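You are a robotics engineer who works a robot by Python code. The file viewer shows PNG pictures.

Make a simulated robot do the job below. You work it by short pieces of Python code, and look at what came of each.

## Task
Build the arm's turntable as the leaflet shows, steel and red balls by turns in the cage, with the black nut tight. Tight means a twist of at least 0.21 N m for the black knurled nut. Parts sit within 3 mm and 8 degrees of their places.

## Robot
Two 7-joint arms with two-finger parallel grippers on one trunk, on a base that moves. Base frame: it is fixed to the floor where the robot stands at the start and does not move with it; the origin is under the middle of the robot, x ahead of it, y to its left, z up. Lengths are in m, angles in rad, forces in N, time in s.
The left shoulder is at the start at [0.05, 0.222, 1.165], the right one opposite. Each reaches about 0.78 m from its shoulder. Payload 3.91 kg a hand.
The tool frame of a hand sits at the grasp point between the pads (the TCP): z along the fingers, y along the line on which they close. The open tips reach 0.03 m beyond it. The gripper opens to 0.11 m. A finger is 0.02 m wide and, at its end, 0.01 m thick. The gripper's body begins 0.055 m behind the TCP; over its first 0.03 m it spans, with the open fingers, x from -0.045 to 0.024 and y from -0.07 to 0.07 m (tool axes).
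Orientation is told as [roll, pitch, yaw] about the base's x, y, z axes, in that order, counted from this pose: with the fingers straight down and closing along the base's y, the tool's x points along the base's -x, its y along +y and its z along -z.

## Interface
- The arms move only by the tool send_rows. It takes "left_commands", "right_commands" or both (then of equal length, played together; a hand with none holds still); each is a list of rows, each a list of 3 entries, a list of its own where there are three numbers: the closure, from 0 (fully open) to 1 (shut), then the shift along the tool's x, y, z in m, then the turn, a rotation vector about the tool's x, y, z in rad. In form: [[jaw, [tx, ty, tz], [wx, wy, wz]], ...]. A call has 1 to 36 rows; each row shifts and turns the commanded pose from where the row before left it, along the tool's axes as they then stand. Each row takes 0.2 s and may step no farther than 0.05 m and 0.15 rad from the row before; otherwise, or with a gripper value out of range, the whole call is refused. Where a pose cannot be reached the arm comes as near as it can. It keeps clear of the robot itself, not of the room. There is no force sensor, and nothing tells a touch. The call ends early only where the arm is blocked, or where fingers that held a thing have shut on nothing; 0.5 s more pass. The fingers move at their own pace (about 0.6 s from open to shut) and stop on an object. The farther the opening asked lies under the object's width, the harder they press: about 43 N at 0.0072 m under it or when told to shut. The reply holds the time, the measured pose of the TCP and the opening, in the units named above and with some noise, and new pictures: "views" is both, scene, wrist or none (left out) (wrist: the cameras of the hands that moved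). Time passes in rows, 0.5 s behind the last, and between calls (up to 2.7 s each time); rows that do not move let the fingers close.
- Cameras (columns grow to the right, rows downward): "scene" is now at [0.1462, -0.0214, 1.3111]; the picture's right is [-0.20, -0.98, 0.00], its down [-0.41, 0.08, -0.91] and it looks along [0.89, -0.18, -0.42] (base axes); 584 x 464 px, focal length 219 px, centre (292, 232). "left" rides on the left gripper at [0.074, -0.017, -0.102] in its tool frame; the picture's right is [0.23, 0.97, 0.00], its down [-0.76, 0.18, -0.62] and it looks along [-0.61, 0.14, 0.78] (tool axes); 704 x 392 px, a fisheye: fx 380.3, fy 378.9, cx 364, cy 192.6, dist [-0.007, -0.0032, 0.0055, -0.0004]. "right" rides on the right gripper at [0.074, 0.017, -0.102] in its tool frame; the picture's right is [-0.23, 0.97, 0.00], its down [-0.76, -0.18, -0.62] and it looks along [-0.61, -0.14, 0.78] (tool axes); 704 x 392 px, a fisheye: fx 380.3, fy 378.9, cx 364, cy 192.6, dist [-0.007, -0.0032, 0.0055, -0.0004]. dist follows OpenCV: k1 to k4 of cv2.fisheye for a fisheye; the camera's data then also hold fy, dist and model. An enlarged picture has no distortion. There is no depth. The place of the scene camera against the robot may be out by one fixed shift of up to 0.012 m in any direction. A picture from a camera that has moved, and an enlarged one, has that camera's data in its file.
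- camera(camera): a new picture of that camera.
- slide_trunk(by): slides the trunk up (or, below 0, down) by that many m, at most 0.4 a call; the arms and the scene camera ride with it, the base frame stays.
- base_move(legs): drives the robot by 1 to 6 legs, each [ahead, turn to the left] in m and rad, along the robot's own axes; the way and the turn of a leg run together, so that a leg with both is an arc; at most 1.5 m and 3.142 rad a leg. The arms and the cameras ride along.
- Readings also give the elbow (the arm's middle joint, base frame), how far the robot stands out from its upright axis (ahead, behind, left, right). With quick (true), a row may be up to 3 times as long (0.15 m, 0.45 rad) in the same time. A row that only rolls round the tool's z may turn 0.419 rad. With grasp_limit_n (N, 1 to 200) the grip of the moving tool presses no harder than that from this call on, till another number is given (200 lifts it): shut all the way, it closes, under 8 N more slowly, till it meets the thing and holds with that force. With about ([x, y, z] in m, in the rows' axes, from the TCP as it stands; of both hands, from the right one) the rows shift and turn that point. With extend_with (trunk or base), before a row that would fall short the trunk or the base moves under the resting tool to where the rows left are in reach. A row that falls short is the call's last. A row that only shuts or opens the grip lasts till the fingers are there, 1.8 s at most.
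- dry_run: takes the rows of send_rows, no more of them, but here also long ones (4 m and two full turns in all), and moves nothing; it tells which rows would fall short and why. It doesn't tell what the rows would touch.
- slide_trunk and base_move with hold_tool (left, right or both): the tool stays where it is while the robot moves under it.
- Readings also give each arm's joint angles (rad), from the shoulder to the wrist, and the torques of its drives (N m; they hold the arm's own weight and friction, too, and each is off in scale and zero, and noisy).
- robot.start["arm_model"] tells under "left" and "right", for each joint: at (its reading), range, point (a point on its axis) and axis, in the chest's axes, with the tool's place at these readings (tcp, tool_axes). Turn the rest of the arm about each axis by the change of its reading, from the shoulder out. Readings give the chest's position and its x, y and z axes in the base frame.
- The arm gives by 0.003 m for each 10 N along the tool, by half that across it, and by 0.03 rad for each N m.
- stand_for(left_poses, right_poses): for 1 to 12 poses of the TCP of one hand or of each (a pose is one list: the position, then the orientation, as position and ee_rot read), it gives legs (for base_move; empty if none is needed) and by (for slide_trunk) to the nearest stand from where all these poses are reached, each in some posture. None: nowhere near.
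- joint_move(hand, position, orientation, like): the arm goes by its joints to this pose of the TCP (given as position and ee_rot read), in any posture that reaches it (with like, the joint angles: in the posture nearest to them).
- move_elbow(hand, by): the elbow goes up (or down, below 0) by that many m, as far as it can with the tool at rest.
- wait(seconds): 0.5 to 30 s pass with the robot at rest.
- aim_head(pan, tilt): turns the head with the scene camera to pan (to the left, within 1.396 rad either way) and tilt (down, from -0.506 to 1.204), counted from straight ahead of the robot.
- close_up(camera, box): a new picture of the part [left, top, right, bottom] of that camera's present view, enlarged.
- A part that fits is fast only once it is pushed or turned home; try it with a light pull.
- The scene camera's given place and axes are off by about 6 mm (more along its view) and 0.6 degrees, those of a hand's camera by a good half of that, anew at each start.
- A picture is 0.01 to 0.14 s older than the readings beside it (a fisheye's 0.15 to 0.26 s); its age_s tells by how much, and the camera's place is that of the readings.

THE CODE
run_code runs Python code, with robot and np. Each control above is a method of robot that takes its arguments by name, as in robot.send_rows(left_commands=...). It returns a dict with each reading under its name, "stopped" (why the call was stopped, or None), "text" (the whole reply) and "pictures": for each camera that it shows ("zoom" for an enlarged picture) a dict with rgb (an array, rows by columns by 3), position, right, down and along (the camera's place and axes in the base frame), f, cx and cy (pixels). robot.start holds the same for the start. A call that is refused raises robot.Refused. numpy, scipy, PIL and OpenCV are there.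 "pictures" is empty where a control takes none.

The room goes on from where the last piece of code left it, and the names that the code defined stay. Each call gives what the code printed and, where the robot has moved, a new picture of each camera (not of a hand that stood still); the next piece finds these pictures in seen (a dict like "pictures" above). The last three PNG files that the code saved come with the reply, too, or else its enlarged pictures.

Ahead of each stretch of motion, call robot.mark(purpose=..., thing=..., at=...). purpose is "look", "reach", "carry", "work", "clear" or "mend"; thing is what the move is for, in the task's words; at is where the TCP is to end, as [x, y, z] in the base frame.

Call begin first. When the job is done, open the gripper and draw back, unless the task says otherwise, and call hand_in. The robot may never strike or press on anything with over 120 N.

Request:
begin()

```text
The code runs in /workdir/runs/start0.
t: 0.0
left_position: [0.3985, 0.0616, 1.1906]
left_ee_rot: [-0.002, 0.0, -0.002]
left_grip_width: 0.1102
left_joint angles: [2.002, 0.394, -1.405, 1.583, -1.15, 1.88, -1.854]
left_joint torques: [11.7, 0.6, 5.44, -2.08, -0.03, 0.04, 0.0]
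left_elbow: [0.3048, 0.318, 1.2886]
right_position: [0.3567, -0.2616, 1.1542]
right_ee_rot: [0.0, -0.001, -0.002]
right_grip_width: 0.11
right_joint angles: [-0.356, 2.253, 0.7, 1.97, -0.897, 1.525, -2.398]
right_joint torques: [5.07, 5.79, 5.37, -4.37, -0.03, 0.05, -0.01]
right_elbow: [0.1353, -0.4456, 1.3466]
trunk travel left (down, up): [-0.407, 0.075]
robot x, y, heading: [0.0009, 0.0023, -0.001]
stands out: [0.443, 0.293, 0.382, 0.519]
chest position: [-0.0014, 0.0007, 1.1647]
chest axes: [[1.0, 0.0, 0.0], [0.0, 1.0, 0.0], [0.0, 0.0, 1.0]]
head pan, tilt: [-0.199, 0.435]
at 0 s; pictures: scene, right, left
```

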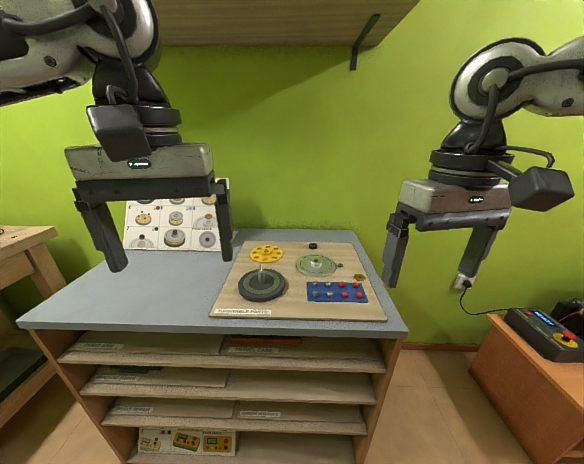

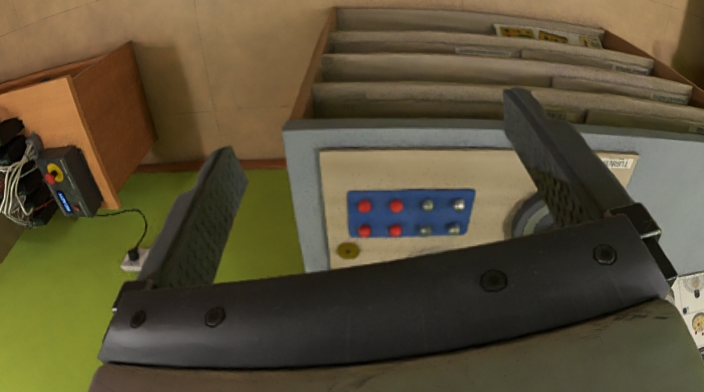

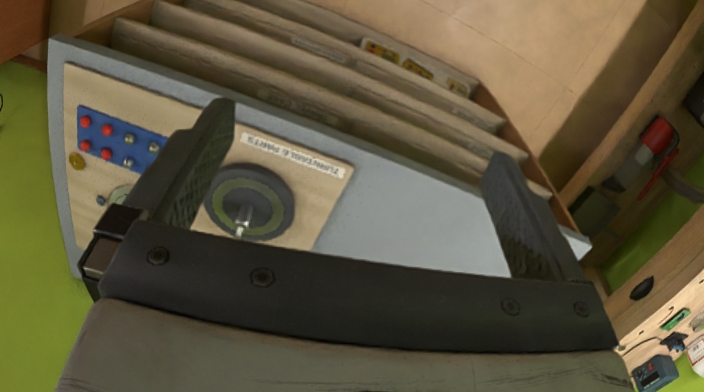

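```python
print(robot.start.keys())
print(robot.start['arm_model'])
from PIL import Image
import cv2
def save(p,name):
    Image.fromarray(p['rgb'] if isinstance(p,dict) else p).save(name)
r=robot.close_up(camera='scene',box=[110,165,245,265]); save(r['pictures']['zoom'],'a.png')
print({k:v for k,v in r['pictures']['zoom'].items() if k!='rgb'}, r['pictures']['zoom']['rgb'].shape)
r=robot.close_up(camera='scene',box=[200,225,395,330]); save(r['pictures']['zoom'],'b.png')
print(r['text'])
```

```text
dict_keys(['stopped', 'text', 't', 'left_position', 'left_ee_rot', 'left_grip_width', 'left_joint angles', 'left_joint torques', 'left_elbow', 'right_position', 'right_ee_rot', 'right_grip_width', 'right_joint angles', 'right_joint torques', 'right_elbow', 'trunk travel left (down, up)', 'robot x, y, heading', 'stands out', 'chest position', 'chest axes', 'head pan, tilt', 'pictures', 'arm_model'])
{'left': {'at': [2.00172, 0.39427, -1.40482, 1.58249, -1.14947, 1.87885, -1.85284], 'range': [[-1.15192, 2.96706], [-0.40143, 2.56563], [-2.56563, 2.56563], [0.03491, 2.51327], [-2.86234, 2.86234], [-2.00713, 2.00713], [-3.00197, 3.00197]], 'point': [[0.05, 0.1578, 0.0], [0.05, 0.2222, 0.0], [0.1249, 0.2565, 0.0344], [0.3052, 0.3184, 0.1209], [0.3465, 0.2415, 0.1567], [0.3984, 0.0623, 0.2162], [0.3984, 0.0623, 0.1612]], 'axis': [[0.0, -1.0, 0.0], [-0.4177, 0.0, 0.9086], [-0.8389, -0.3842, -0.3856], [0.4696, -0.1526, -0.8696], [-0.2654, 0.915, -0.3039], [0.9605, 0.2784, -0.0006], [0.0003, 0.0009, 1.0]], 'slides': [False, False, False, False, False, False, False], 'tcp': [0.3984, 0.0621, 0.0262], 'tool_axes': [[-1.0, -0.0001, 0.0003], [-0.0001, 1.0, -0.0009], [-0.0003, -0.0009, -1.0]]}, 'right': {'at': [-0.35657, 2.25357, 0.69918, 1.96978, -0.89797, 1.52594, -2.39791], 'range': [[-1.15192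, 2.96706], [-0.40143, 2.56563], [-2.56563, 2.56563], [0.03491, 2.51327], [-2.86234, 2.86234], [-2.00713, 2.00713], [-3.00197, 3.00197]], 'point': [[0.05, -0.1578, 0.0], [0.05, -0.2222, 0.0], [0.0697, -0.2915, 0.0528], [0.1334, -0.445, 0.18], [0.2122, -0.3939, 0.1883], [0.3563, -0.2616, 0.1796], [0.3563, -0.2616, 0.1246]], 'axis': [[0.0, -1.0, 0.0], [-0.9371, 0.0, 0.349], [0.2202, -0.7758, 0.5913], [-0.3959, 0.4829, 0.7811], [0.736, 0.6755, -0.0446], [-0.6762, 0.7367, -0.0003], [0.0003, -0.0001, -1.0]], 'slides': [False, False, False, False, False, False, False], 'tcp': [0.3564, -0.2616, -0.0104], 'tool_axes': [[-1.0, 0.0011, -0.0003], [0.0011, 1.0, -0.0001], [0.0003, -0.0001, -1.0]]}}
{'position': array([ 0.1462, -0.0214,  1.3111]), 'right': array([-0.1976, -0.9803,  0.    ]), 'down': array([-0.412 ,  0.083 , -0.9074]), 'along': array([ 0.8895, -0.1793, -0.4203]), 'f': 948.8, 'cx': 787.3, 'cy': 305.5, 'age_s': 0.029} (464, 584, 3)
3.00 times; it has an f, cx and cy of its own
at 0 s; pictures: a.png, b.png
```

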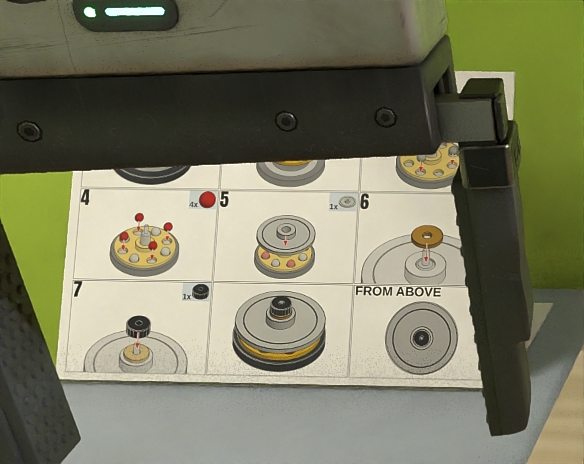

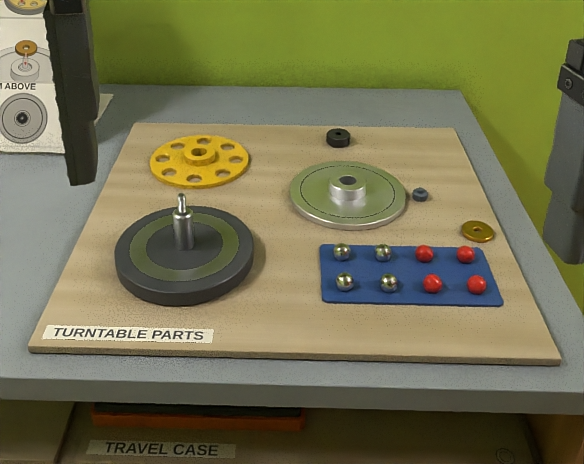

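```python
def zoom(cam,box,name):
    r=robot.close_up(camera=cam,box=box); p=r['pictures']['zoom']; save(p,name); return p
z1=zoom('scene',[228,235,308,308],'a.png')
z2=zoom('scene',[290,235,375,308],'b.png')
z3=zoom('scene',[120,190,225,255],'c.png')
```

```text
at 0 s; pictures: a.png, b.png, c.png
```

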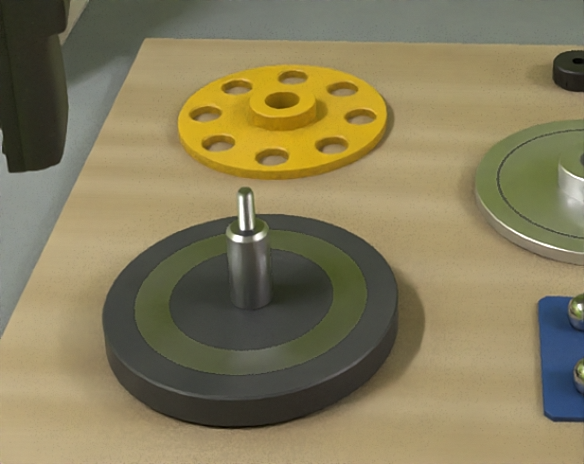

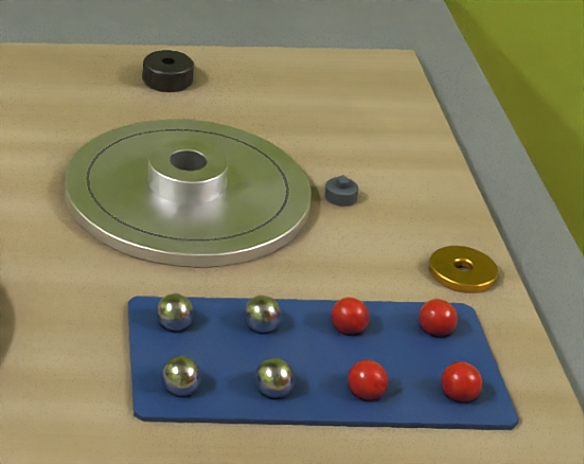

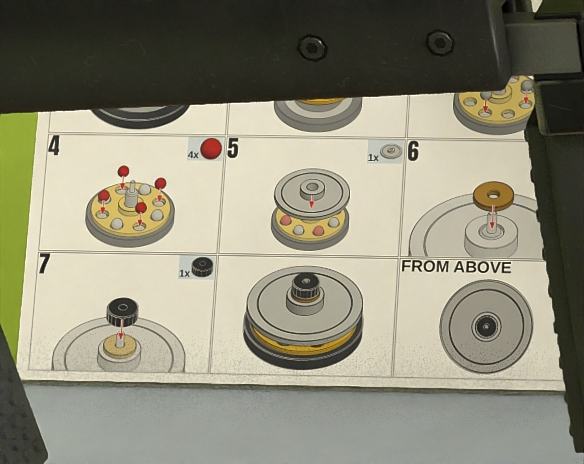

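```python
S=robot.start['pictures']
for k,p in S.items(): print(k,{a:b for a,b in p.items() if a!='rgb'})
def ray(p,u,v):
    if p.get('dist') is not None and np.any(np.array(p['dist'])!=0):
        K=np.array([[p['f'],0,p['cx']],[0,p.get('fy',p['f']),p['cy']],[0,0,1]])
        x,y=cv2.fisheye.undistortPoints(np.array([[[u,v]]],float),K,np.array(p['dist'],float))[0,0]
    else:
        x=(u-p['cx'])/p['f']; y=(v-p['cy'])/p.get('fy',p['f'])
    d=x*np.array(p['right'])+y*np.array(p['down'])+np.array(p['along'])
    return np.array(p['position'],float), d/np.linalg.norm(d)
def proj(p,X):
    X=np.atleast_2d(X)-np.array(p['position'])
    c=np.stack([X@np.array(p['right']),X@np.array(p['down']),X@np.array(p['along'])],1)
    if p.get('dist') is not None and np.any(np.array(p['dist'])!=0):
        r=np.hypot(c[:,0],c[:,1]); th=np.arctan2(r,c[:,2]); k=p['dist']
        td=th*(1+k[0]*th**2+k[1]*th**4+k[2]*th**6+k[3]*th**8)
        x=c[:,0]/r*td; y=c[:,1]/r*td
    else:
        x=c[:,0]/c[:,2]; y=c[:,1]/c[:,2]
    return np.stack([x*p['f']+p['cx'],y*p.get('fy',p['f'])+p['cy']],1)
def tri(*rays):
    A=np.zeros((3,3));b=np.zeros(3)
    for o,d in rays:
        M=np.eye(3)-np.outer(d,d);A+=M;b+=M@o
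    X=np.linalg.solve(A,b)
    return X,[float(np.linalg.norm((np.eye(3)-np.outer(d,d))@(X-o))) for o,d in rays]
def onz(p,u,v,z):
    o,d=ray(p,u,v); return o+d*(z-o[2])/d[2]
zr=zoom('right',[320,150,500,280],'a.png')
zl=zoom('left',[180,130,340,260],'b.png')
zl2=zoom('left',[60,90,180,220],'c.png')
print({a:b for a,b in zr.items() if a!='rgb'},zr['rgb'].shape)
```

```text
scene {'position': array([ 0.1462, -0.0214,  1.3111]), 'right': array([-0.1976, -0.9803,  0.    ]), 'down': array([-0.412 ,  0.083 , -0.9074]), 'along': array([ 0.8895, -0.1793, -0.4203]), 'f': 219.3, 'cx': 292.0, 'cy': 232.0, 'age_s': 0.029}
right {'position': array([ 0.2823, -0.2441,  1.2572]), 'right': array([2.290e-01, 9.734e-01, 1.000e-04]), 'down': array([ 0.7625, -0.1794,  0.6217]), 'along': array([ 0.6051, -0.1423, -0.7833]), 'f': 380.3, 'cx': 364.0, 'cy': 192.6, 'fy': 378.9, 'dist': array([-0.007 , -0.0032,  0.0055, -0.0004]), 'model': 'fisheye', 'age_s': 0.201}
left {'position': array([0.3248, 0.0439, 1.2924]), 'right': array([-0.2268,  0.9739, -0.001 ]), 'down': array([0.7609, 0.1778, 0.624 ]), 'along': array([ 0.6079,  0.1408, -0.7815]), 'f': 380.3, 'cx': 364.0, 'cy': 192.6, 'fy': 378.9, 'dist': array([-0.007 , -0.0032,  0.0055, -0.0004]), 'model': 'fisheye', 'age_s': 0.188}
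{'position': array([ 0.2823, -0.2441,  1.2572]), 'right': array([2.290e-01, 9.734e-01, 1.000e-04]), 'down': array([ 0.7625, -0.1794,  0.6217]), 'along': array([ 0.6051, -0.1423, -0.7833]), 'f': 1408.1, 'cx': 166.6, 'cy': 261.6, 'age_s': 0.201} (704, 704, 3)
at 0 s; pictures: a.png, b.png, c.png
```

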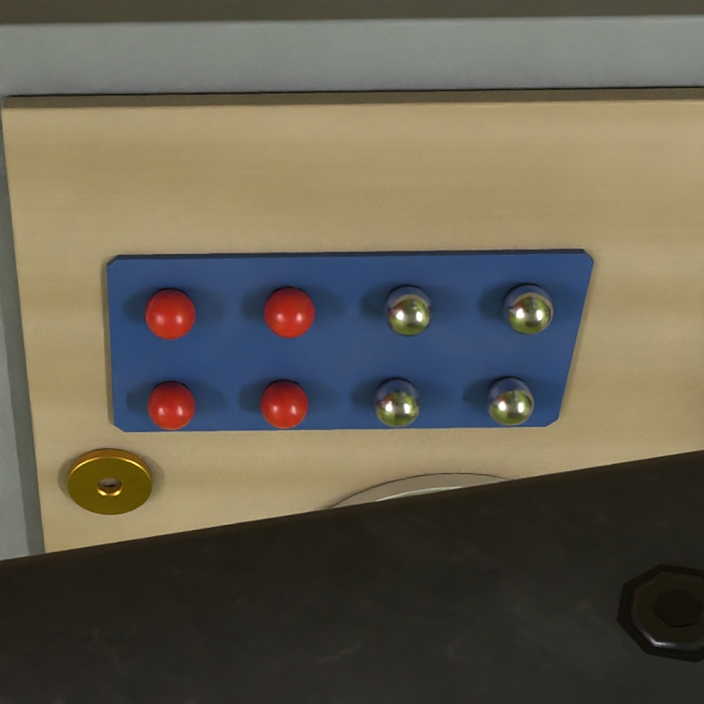

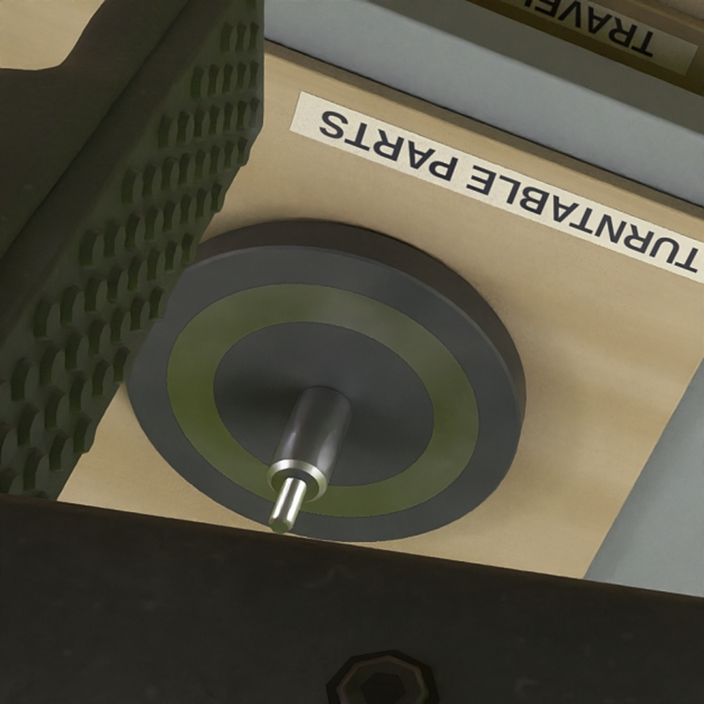

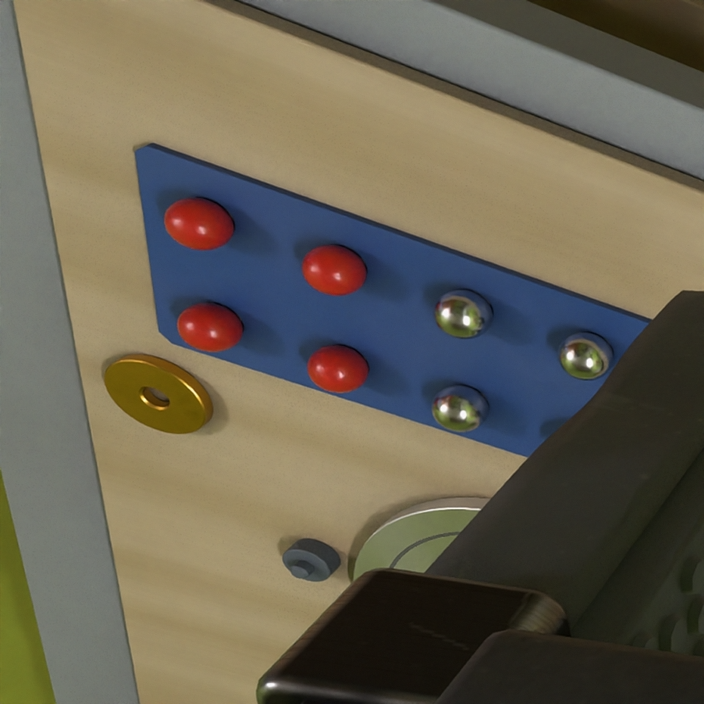

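```python
np.set_printoptions(precision=4,suppress=True,linewidth=160)
pts={'rNR':[(462,381),(170,314),(199,223)],'rNL':[(368,380),(289,312),(334.5,269.5)],'sNR':[(275,378),(409,310),(463,313)],'sNL':[(181.5,376),(528,309),(585,356)],
'rFR':[(438.5,317.5),(171,405),(210,327)],'rFL':[(350.5,315.5),(284,404),(338,368.5)],'sFR':[(262.5,314),(397,402),(460,408)],'sFL':[(175,312.5),(511,401),None],
'washer':[(463.5,265),(109,486),(154,398)],'stud':[(342,180),None,(301,570)]}
for k,v in pts.items():
    rs=[ray(p,*q) for p,q in zip((z2,zr,zl2),v) if q]
    X,e=tri(*rs); print(k,X,np.round(e,4), tri(*rs[1:])[0] if len(rs)==3 else '')
print('tip',tri(ray(z1,245,190),ray(zl,281,526)))
print('shoulder',tri(ray(z1,247,229),ray(zl,296,483)))
print('base centre',tri(ray(z1,251,297),ray(zl,324,402)))
```

```text
rNR [ 0.6149 -0.3214  0.8634] [0.0009 0.0033 0.0042] [ 0.6147 -0.3209  0.8644]
rNL [ 0.6231 -0.2781  0.8645] [0.0009 0.0033 0.0042] [ 0.6228 -0.2779  0.8656]
sNR [ 0.6305 -0.2348  0.8665] [0.0008 0.0033 0.004 ] [ 0.6301 -0.2349  0.8675]
sNL [ 0.639  -0.1923  0.8678] [0.0013 0.0033 0.0041] [ 0.6383 -0.1927  0.869 ]
rFR [ 0.661  -0.3319  0.863 ] [0.001  0.0034 0.0041] [ 0.6609 -0.3314  0.8637]
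rFL [ 0.6688 -0.2883  0.8647] [0.0006 0.0033 0.0038] [ 0.6687 -0.2881  0.8653]
sFR [ 0.6766 -0.2451  0.8662] [0.0005 0.0034 0.0038] [ 0.6763 -0.2452  0.8667]
sFL [ 0.6821 -0.2015  0.8674] [0.0015 0.0015] 
washer [ 0.7061 -0.3691  0.8572] [0.0011 0.0034 0.0041] [ 0.706  -0.3685  0.8581]
stud [ 0.793  -0.337   0.8602] [0.001 0.001] 
tip (array([ 0.703 , -0.0395,  0.9501]), [0.001105426499423564, 0.001105426499423537])
shoulder (array([ 0.7052, -0.0398,  0.9274]), [0.0019031711013418765, 0.0019031711013417088])
base centre (array([ 0.6998, -0.0393,  0.8918]), [0.001959106714198394, 0.0019591067141983276])
at 0 s; pictures: none, as the robot has not moved
```

```python
sc=S['scene']
zb=0.856
for n,(u,v) in {'table FL':(17,321),'table FR':(408,331),'table BR':(354,230),'board FL':(209,315),'board FR':(387,319),'board BR':(352,243),'board BL':(244,241),'leaf BL':(123,250),'leaf BR':(222,252)}.items():
    print(n,onz(sc,u,v,zb-(0.008 if 'board' not in n else 0)))
print('cage',onz(z1,282,100,zb+0.02), onz(z1,283,120,zb+0.005),'edges',onz(z1,179,120,zb+0.005),onz(z1,387,115,zb+0.005))
print('plate',onz(z2,188,160,zb+0.03),'edges',onz(z2,66,185,zb+0.008),onz(z2,312,190,zb+0.008))
print('nut',onz(z2,168,61,zb+0.016),onz(z2,142,63,zb+0.016),onz(z2,194,63,zb+0.016))
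print('base edges',onz(z1,103,305,0.885),onz(z1,398,295,0.885))
print('floor',onz(sc,380,463,0.3))
a=zoom('scene',[0,150,300,390],'a.png')
b=zoom('right',[640,250,704,370],'b.png')
c=zoom('scene',[325,250,365,290],'c.png')
```

```text
table FL [0.7159 0.615  0.848 ]
table FR [ 0.4804 -0.3899  0.848 ]
table BR [ 1.0874 -0.5353  0.848 ]
board FL [0.6279 0.1116 0.856 ]
board FR [ 0.5197 -0.3545  0.856 ]
board BR [ 0.9422 -0.4545  0.856 ]
board BL [1.0572 0.0171 0.856 ]
leaf BL [1.0896 0.5242 0.848 ]
leaf BR [0.9885 0.1086 0.848 ]
cage [ 0.913 -0.072  0.876] [ 0.9139 -0.072   0.861 ] edges [ 0.9269 -0.0076  0.861 ] [ 0.907  -0.1375  0.861 ]
plate [ 0.7914 -0.2403  0.886 ] edges [ 0.8128 -0.1744  0.864 ] [ 0.7797 -0.3122  0.864 ]
nut [ 0.9334 -0.2708  0.872 ] [ 0.9341 -0.2531  0.872 ] [ 0.9272 -0.287   0.872 ]
base edges [0.7146 0.0327 0.885 ] [ 0.6941 -0.1086  0.885 ]
floor [ 0.4226 -0.3779  0.3   ]
at 0 s; pictures: a.png, b.png, c.png
```

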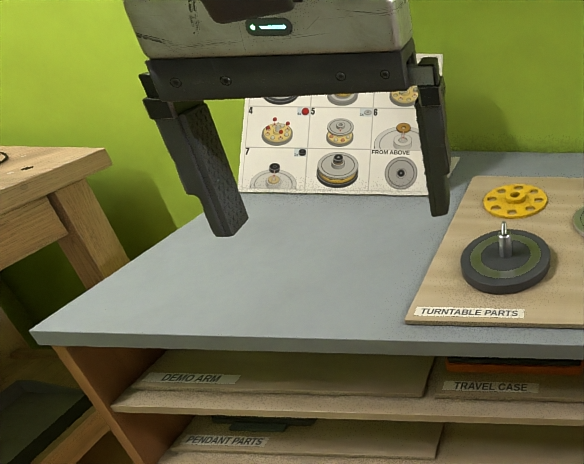

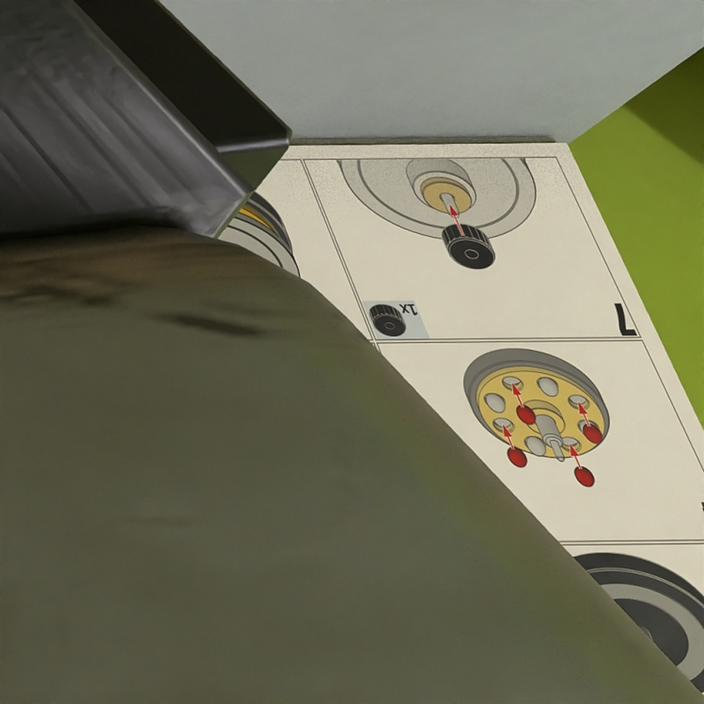

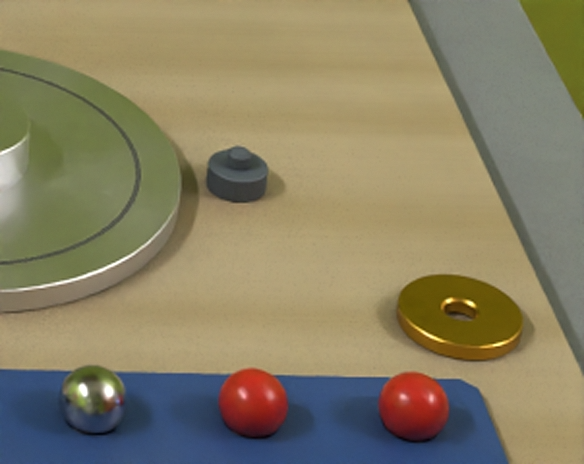

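```python
robot.mark(purpose='look',thing='leaflet and turntable parts',at=list(map(float,robot.start['left_position'])))
r=robot.aim_head(pan=0.0,tilt=0.8)
print(r['text'])
sc2=r['pictures']['scene']; print({a:b for a,b in sc2.items() if a!='rgb'})
print(proj(sc2,[[1.09,0.524,0.85],[0.99,0.1,0.85],[1.16,0.52,1.15],[1.06,0.09,1.15]]))
```

```text
t: 1.2
left_position: [0.3985, 0.0616, 1.1906]
left_ee_rot: [-0.004, 0.0, -0.002]
left_grip_width: 0.1102
left_joint angles: [2.002, 0.394, -1.405, 1.583, -1.15, 1.878, -1.854]
left_joint torques: [11.88, 0.69, 5.5, -2.24, -0.04, -0.01, -0.01]
left_elbow: [0.3048, 0.318, 1.2886]
right_position: [0.3567, -0.2616, 1.1542]
right_ee_rot: [0.0, -0.001, -0.002]
right_grip_width: 0.11
right_joint angles: [-0.356, 2.253, 0.7, 1.97, -0.897, 1.525, -2.398]
right_joint torques: [5.05, 5.82, 5.43, -4.18, -0.03, 0.03, -0.01]
right_elbow: [0.1353, -0.4456, 1.3466]
trunk travel left (down, up): [-0.407, 0.075]
robot x, y, heading: [0.0009, 0.0023, -0.001]
stands out: [0.443, 0.293, 0.382, 0.519]
chest position: [-0.0014, 0.0007, 1.1647]
chest axes: [[1.0, 0.0, 0.0], [0.0, 1.0, 0.0], [0.0, 0.0, 1.0]]
head pan, tilt: [0.0, 0.798]
{'position': array([0.1332, 0.    , 1.274 ]), 'right': array([ 0., -1.,  0.]), 'down': array([-0.7154,  0.    , -0.6987]), 'along': array([ 0.6987,  0.    , -0.7154]), 'f': 219.3, 'cx': 292.0, 'cy': 232.0, 'age_s': 0.039}
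[[173.7578 144.3911]
 [267.6867 154.9984]
 [150.5398  55.7368]
 [265.1931  60.3183]]
at 1 s; pictures: scene
```

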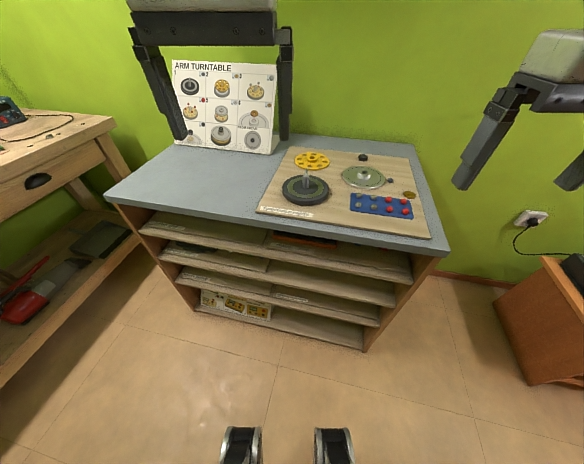

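```python
a=zoom('scene',[165,55,285,155],'a.png')
b=zoom('scene',[170,58,240,102],'b.png')
c=zoom('scene',[222,68,282,128],'c.png')
```

```text
at 1 s; pictures: a.png, b.png, c.png
```

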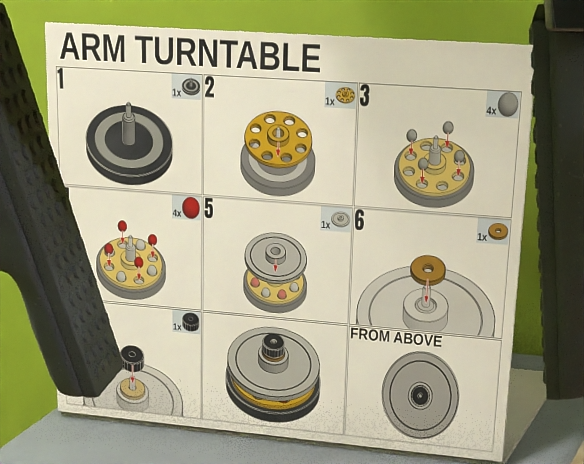

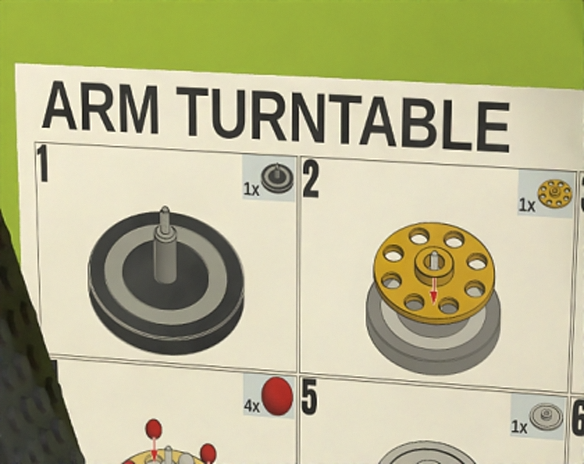

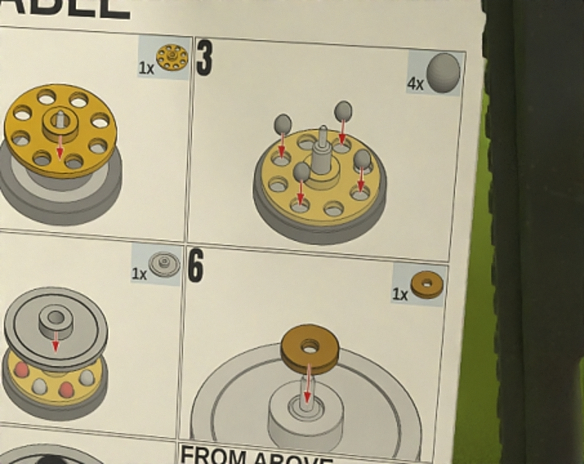

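```python
z4=zoom('scene',[270,142,350,210],'a.png')
z5=zoom('scene',[335,145,425,225],'b.png')
c=zoom('scene',[180,300,400,464],'c.png')
yw=-0.23
L=[[0.913,-0.072,0.895,0,0,yw],[0.913,-0.072,1.0,0,0,yw],[0.70,-0.04,0.92,0,0,yw],[0.70,-0.04,1.02,0,0,yw]]
Rr=[[0.933,-0.271,0.89,0,0,yw],[0.933,-0.271,0.98,0,0,yw],[0.70,-0.04,0.92,0,0,yw],[0.70,-0.04,1.02,0,0,yw],[0.615,-0.32,0.89,0,0,yw],[0.706,-0.369,0.89,0,0,yw]]
for kw in (dict(left_poses=L),dict(right_poses=Rr),dict(left_poses=L,right_poses=Rr)):
    try: print(robot.stand_for(**kw)['text'])
    except Exception as e: print(e)
```

```text
legs: [[0.0, -0.321], [0.2372, 0.0], [0.0, -0.726]]
by: 0.0
legs: [[0.0, -0.321], [0.2372, 0.0], [0.0, 1.368]]
by: 0.0
legs: None
by: None
at 1 s; pictures: scene, a.png, b.png, c.png
```

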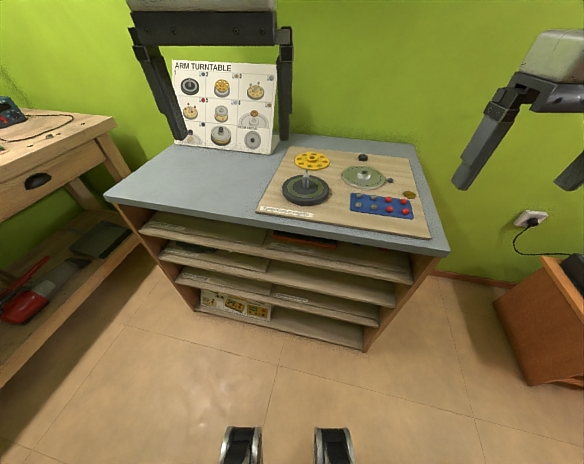

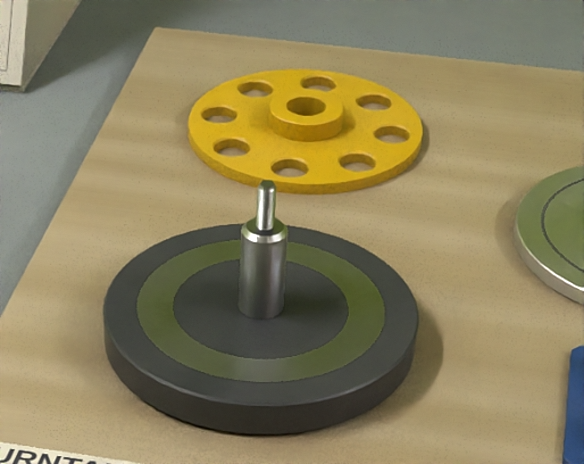

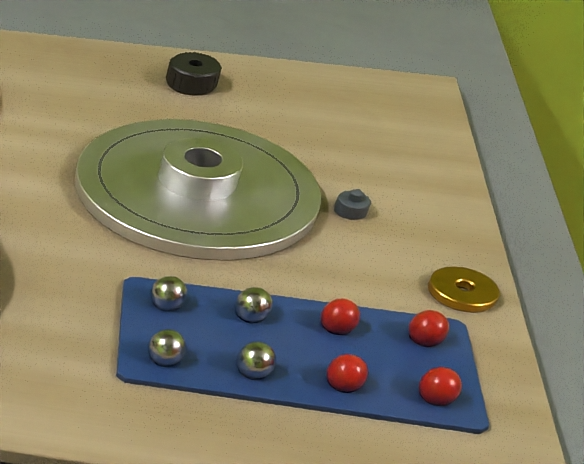

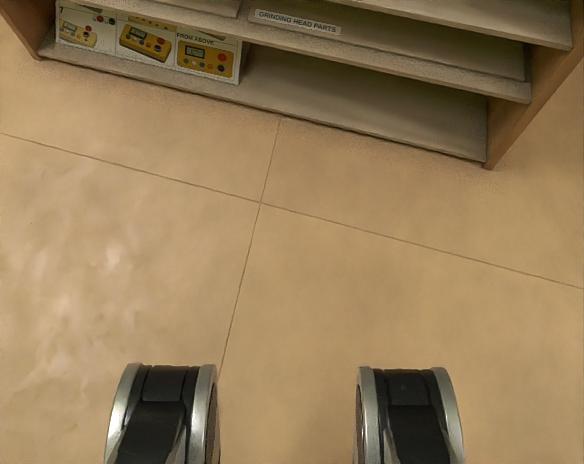

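```python
from scipy.spatial.transform import Rotation as Rot, Slerp
from scipy.optimize import least_squares
AM=robot.start['arm_model']
R0=np.diag([-1.,1,-1])
def Rof(rpy): return Rot.from_euler('xyz',rpy).as_matrix()@R0
def rpyof(R): return Rot.from_matrix(R@R0.T).as_euler('xyz')
def fk(h,q,full=False):
    m=AM[h]; R=np.eye(3); t=np.zeros(3); P=[];A=[]
    for i in range(7):
        a=np.array(m['axis'][i]);a=a/np.linalg.norm(a); p=np.array(m['point'][i])
        P.append(R@p+t);A.append(R@a)
        Ri=Rot.from_rotvec(a*(q[i]-m['at'][i])).as_matrix()
        t=R@(p-Ri@p)+t; R=R@Ri
    T=R@np.array(m['tcp'])+t; Rt=R@np.array(m['tool_axes']).T
    return (T,Rt,np.array(P),np.array(A)) if full else (T,Rt)
for q4 in (0.035,0.2,0.4,0.6,0.8,1.0,2.5):
    q=np.array(AM['right']['at']);q[3]=q4
    T,Rt,P,A=fk('right',q,True); print(q4,np.linalg.norm(P[5]-P[1]))
for n,(u,v) in {'table FL':(104,194),'table FR':(449,251),'board FL':(256,210.5),'board FR':(431,237.5)}.items():
    print(n,onz(sc2,u,v,0.85))
print(onz(sc2,364,352,0),onz(sc2,195,312,0))
for zz in (0.05,0.1,0.2): print(onz(sc2,227,427,zz),onz(sc2,349,428,zz),onz(sc2,218,463,zz))
print('nut',onz(z5,195,63,0.872),'cage',onz(z4,306,105,0.876),'plate',onz(z5,203,157,0.886))
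print(tri(ray(z5,195,63),ray(z2,168,61)))
```

```text
0.035 0.5862176310736318
0.2 0.5866775325358028
0.4 0.5818878214008125
0.6 0.5712857172929536
0.8 0.5549772464828042
1.0 0.5331255161775915
2.5 0.222823623552998
table FL [0.7201 0.6116 0.85  ]
table FR [ 0.4811 -0.3912  0.85  ]
board FL [0.6371 0.1076 0.85  ]
board FR [ 0.527  -0.3667  0.85  ]
[ 0.4898 -0.381   0.    ] [0.7079 0.5808 0.    ]
[0.1905 0.2714 0.05  ] [ 0.1874 -0.2374  0.05  ] [0.0869 0.2846 0.05  ]
[0.1882 0.2603 0.1   ] [ 0.1852 -0.2277  0.1   ] [0.0888 0.2729 0.1   ]
[0.1835 0.2382 0.2   ] [ 0.1807 -0.2083  0.2   ] [0.0926 0.2497 0.2   ]
nut [ 0.9383 -0.2763  0.872 ] cage [ 0.918  -0.0762  0.876 ] plate [ 0.7947 -0.2451  0.886 ]
(array([ 0.8686, -0.2513,  0.9075]), [0.0010742260928137978, 0.0010742260928138737])
at 1 s; pictures: none, as the robot has not moved
```

```python
robot.mark(purpose='reach',thing='cage',at=[0.74,-0.047,1.19])
r=robot.base_move(legs=[[0.2,0.0],[0.135,-0.23]])
print(r['text']); last=r
sc3=r['pictures']['scene']; print({a:b for a,b in sc3.items() if a!='rgb'})
```

```text
t: 6.6
left_position: [0.67, 0.0152, 1.1914]
left_ee_rot: [-0.002, 0.001, -0.11]
left_grip_width: 0.1102
left_joint angles: [2.002, 0.394, -1.405, 1.583, -1.15, 1.878, -1.854]
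left_joint torques: [11.98, 0.31, 5.91, -2.13, -0.05, 0.01, 0.01]
left_elbow: [0.6054, 0.279, 1.2867]
right_position: [0.594, -0.3034, 1.155]
right_ee_rot: [0.0, 0.0, -0.112]
right_grip_width: 0.11
right_joint angles: [-0.356, 2.253, 0.7, 1.97, -0.897, 1.525, -2.398]
right_joint torques: [5.09, 5.74, 5.38, -4.35, -0.02, 0.05, -0.01]
right_elbow: [0.3512, -0.4603, 1.3421]
trunk travel left (down, up): [-0.407, 0.075]
robot x, y, heading: [0.267, -0.0027, -0.112]
stands out: [0.443, 0.293, 0.382, 0.519]
chest position: [0.2669, -0.0034, 1.1633]
chest axes: [[0.9939, -0.1105, 0.0], [0.1105, 0.9939, 0.0], [0.0, 0.0, 1.0]]
head pan, tilt: [0.0, 0.798]
stopped in leg 2: the robot was blocked (the scanner: something stands in the base's way); the commanded pose is now the measured one
{'position': array([ 0.4001, -0.0175,  1.274 ]), 'right': array([-0.1105, -0.9939,  0.    ]), 'down': array([-0.7111,  0.0791, -0.6986]), 'along': array([ 0.6943, -0.0772, -0.7155]), 'f': 219.3, 'cx': 292.0, 'cy': 232.0, 'age_s': 0.022}
at 7 s; pictures: scene, right, left
```

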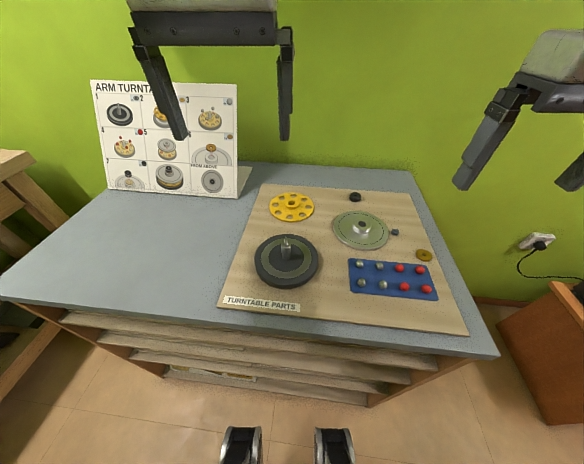

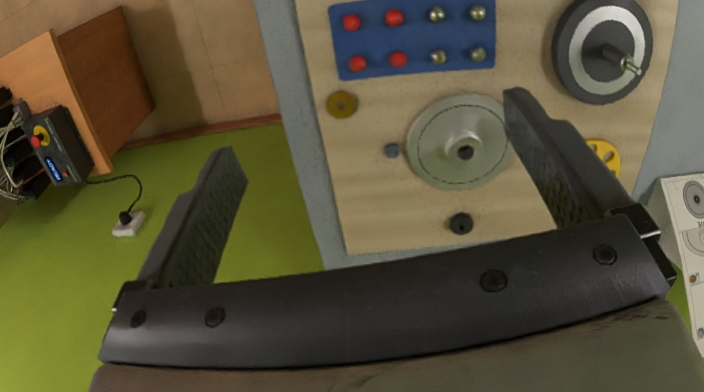

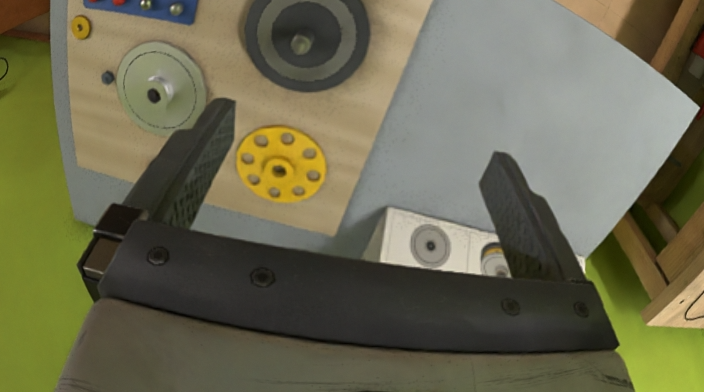

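```python
def campic(cam):
    r=robot.camera(camera=cam); return list(r['pictures'].values())[0]
def zoomat(cam,X,half,name=None,p=None):
    p=p or campic(cam)
    u,v=proj(p,X)[0]; H,W=p['rgb'].shape[:2]
    hx=half; hy=half if cam!='scene' else half*464/584
    u=np.clip(u,hx,W-hx); v=np.clip(v,hy,H-hy)
    r=robot.close_up(camera=cam,box=[int(round(u-hx)),int(round(v-hy)),int(round(u+hx)),int(round(v+hy))]); z=r['pictures']['zoom']; z['cam']=cam
    if name: save(z,name)
    return z
for z,c in ((z1,'scene'),(z2,'scene'),(z4,'scene'),(z5,'scene'),(zr,'right'),(zl,'left'),(zl2,'left')): z['cam']=c
V={}
V['s_base']=zoomat('scene',[0.70,-0.04,0.9],48,'a.png')
V['r_base']=zoomat('right',[0.70,-0.04,0.9],62,'b.png')
V['l_base']=zoomat('left',[0.70,-0.04,0.9],70,'c.png')
for k,z in V.items(): print(k,{a:b for a,b in z.items() if a!='rgb'})
print(robot.camera(camera='left')['text'])
```

```text
s_base {'position': array([ 0.4001, -0.0175,  1.274 ]), 'right': array([-0.1105, -0.9939,  0.    ]), 'down': array([-0.7111,  0.0791, -0.6986]), 'along': array([ 0.6943, -0.0772, -0.7155]), 'f': 1334.3, 'cx': 322.4, 'cy': 104.2, 'age_s': 0.022, 'cam': 'scene'}
r_base {'position': array([ 0.5205, -0.277 ,  1.2556]), 'right': array([0.3342, 0.9425, 0.0001]), 'down': array([ 0.7364, -0.2612,  0.6241]), 'along': array([ 0.5883, -0.2085, -0.7813]), 'f': 983.0, 'cx': -558.3, 'cy': 834.5, 'age_s': 0.227, 'cam': 'right'}
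l_base {'position': array([0.5962, 0.005 , 1.2925]), 'right': array([-0.118 ,  0.993 ,  0.0002]), 'down': array([0.7779, 0.0923, 0.6216]), 'along': array([ 0.6172,  0.0734, -0.7834]), 'f': 1588.5, 'cx': 617.0, 'cy': 926.0, 'age_s': 0.181, 'cam': 'left'}
taken
at 7 s; pictures: a.png, b.png, c.png
```

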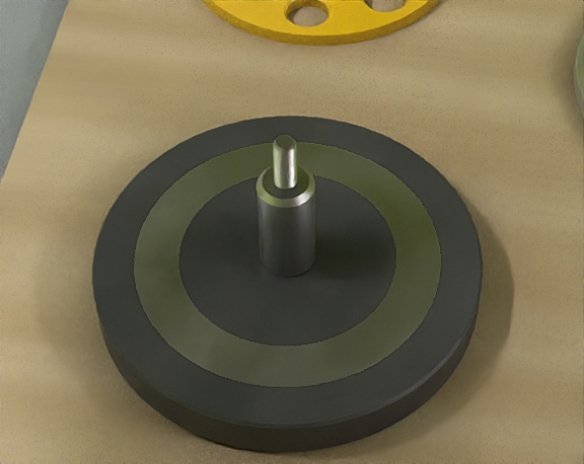

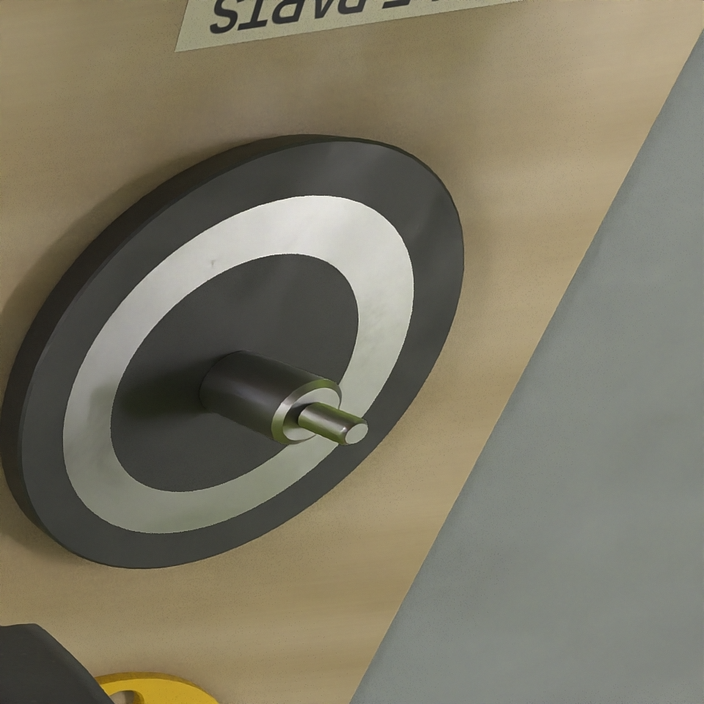

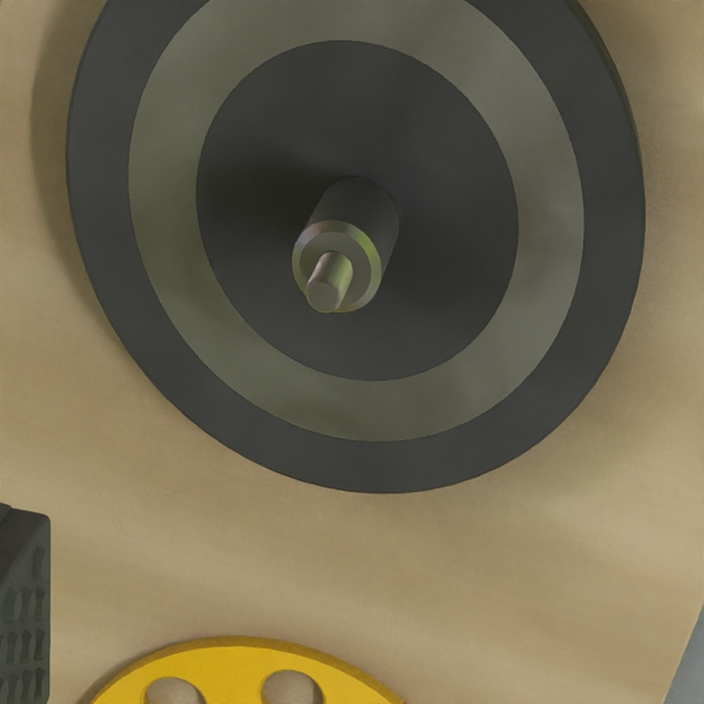

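```python
V['s_cage']=zoomat('scene',[0.916,-0.15,0.87],52,'a.png')
V['l_cage']=zoomat('left',[0.916,-0.074,0.87],58,'b.png')
V['r_nut']=zoomat('right',[0.936,-0.273,0.87],58,'c.png')
V['s_plate']=zoomat('scene',[0.78,-0.29,0.87],55)
V['s_balls']=zoomat('scene',[0.655,-0.27,0.865],52)
V['r_plate']=zoomat('right',[0.79,-0.255,0.87],72)
V['l_plate']=zoomat('left',[0.78,-0.27,0.87],72)
V['r_balls']=zoomat('right',[0.67,-0.28,0.865],90)
```

```text
at 7 s; pictures: a.png, b.png, c.png
```

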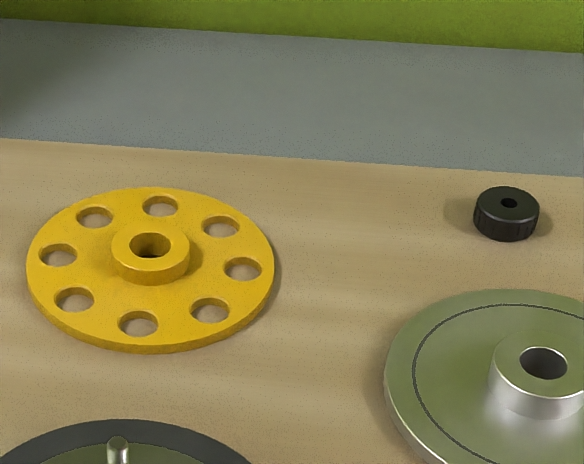

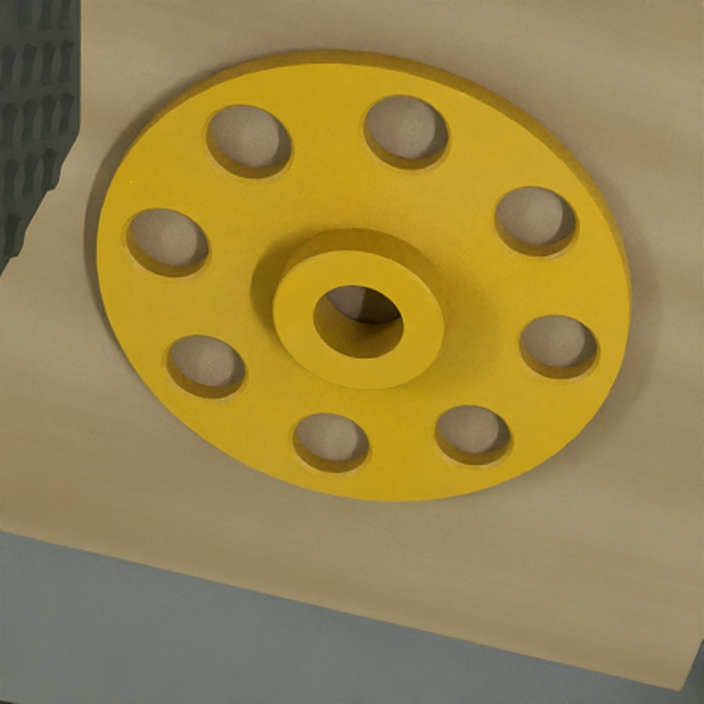

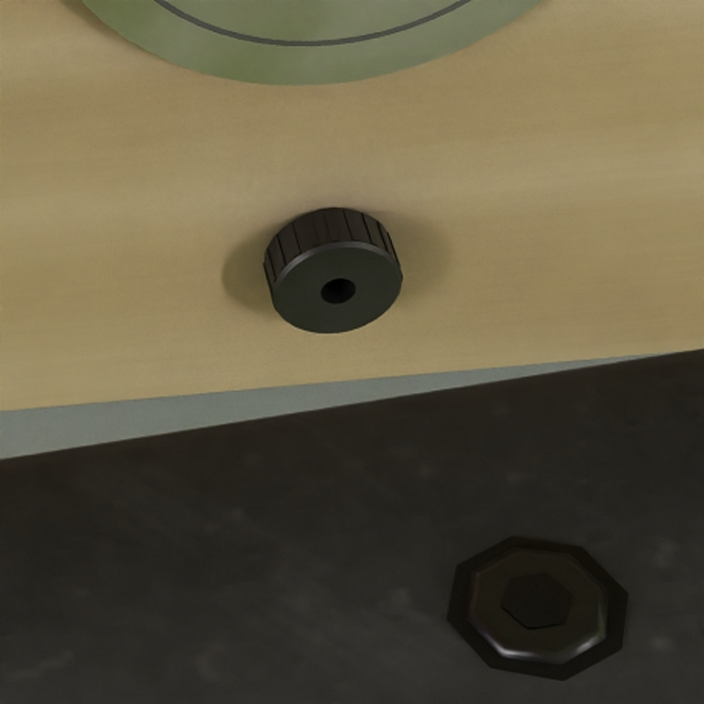

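```python
save(np.hstack([V['s_plate']['rgb'],V['s_balls']['rgb']]),'a.png')
save(np.hstack([V['r_plate']['rgb'],V['l_plate']['rgb']]),'b.png')
save(V['r_balls'],'c.png')
```

```text
at 7 s; pictures: a.png, b.png, c.png
```

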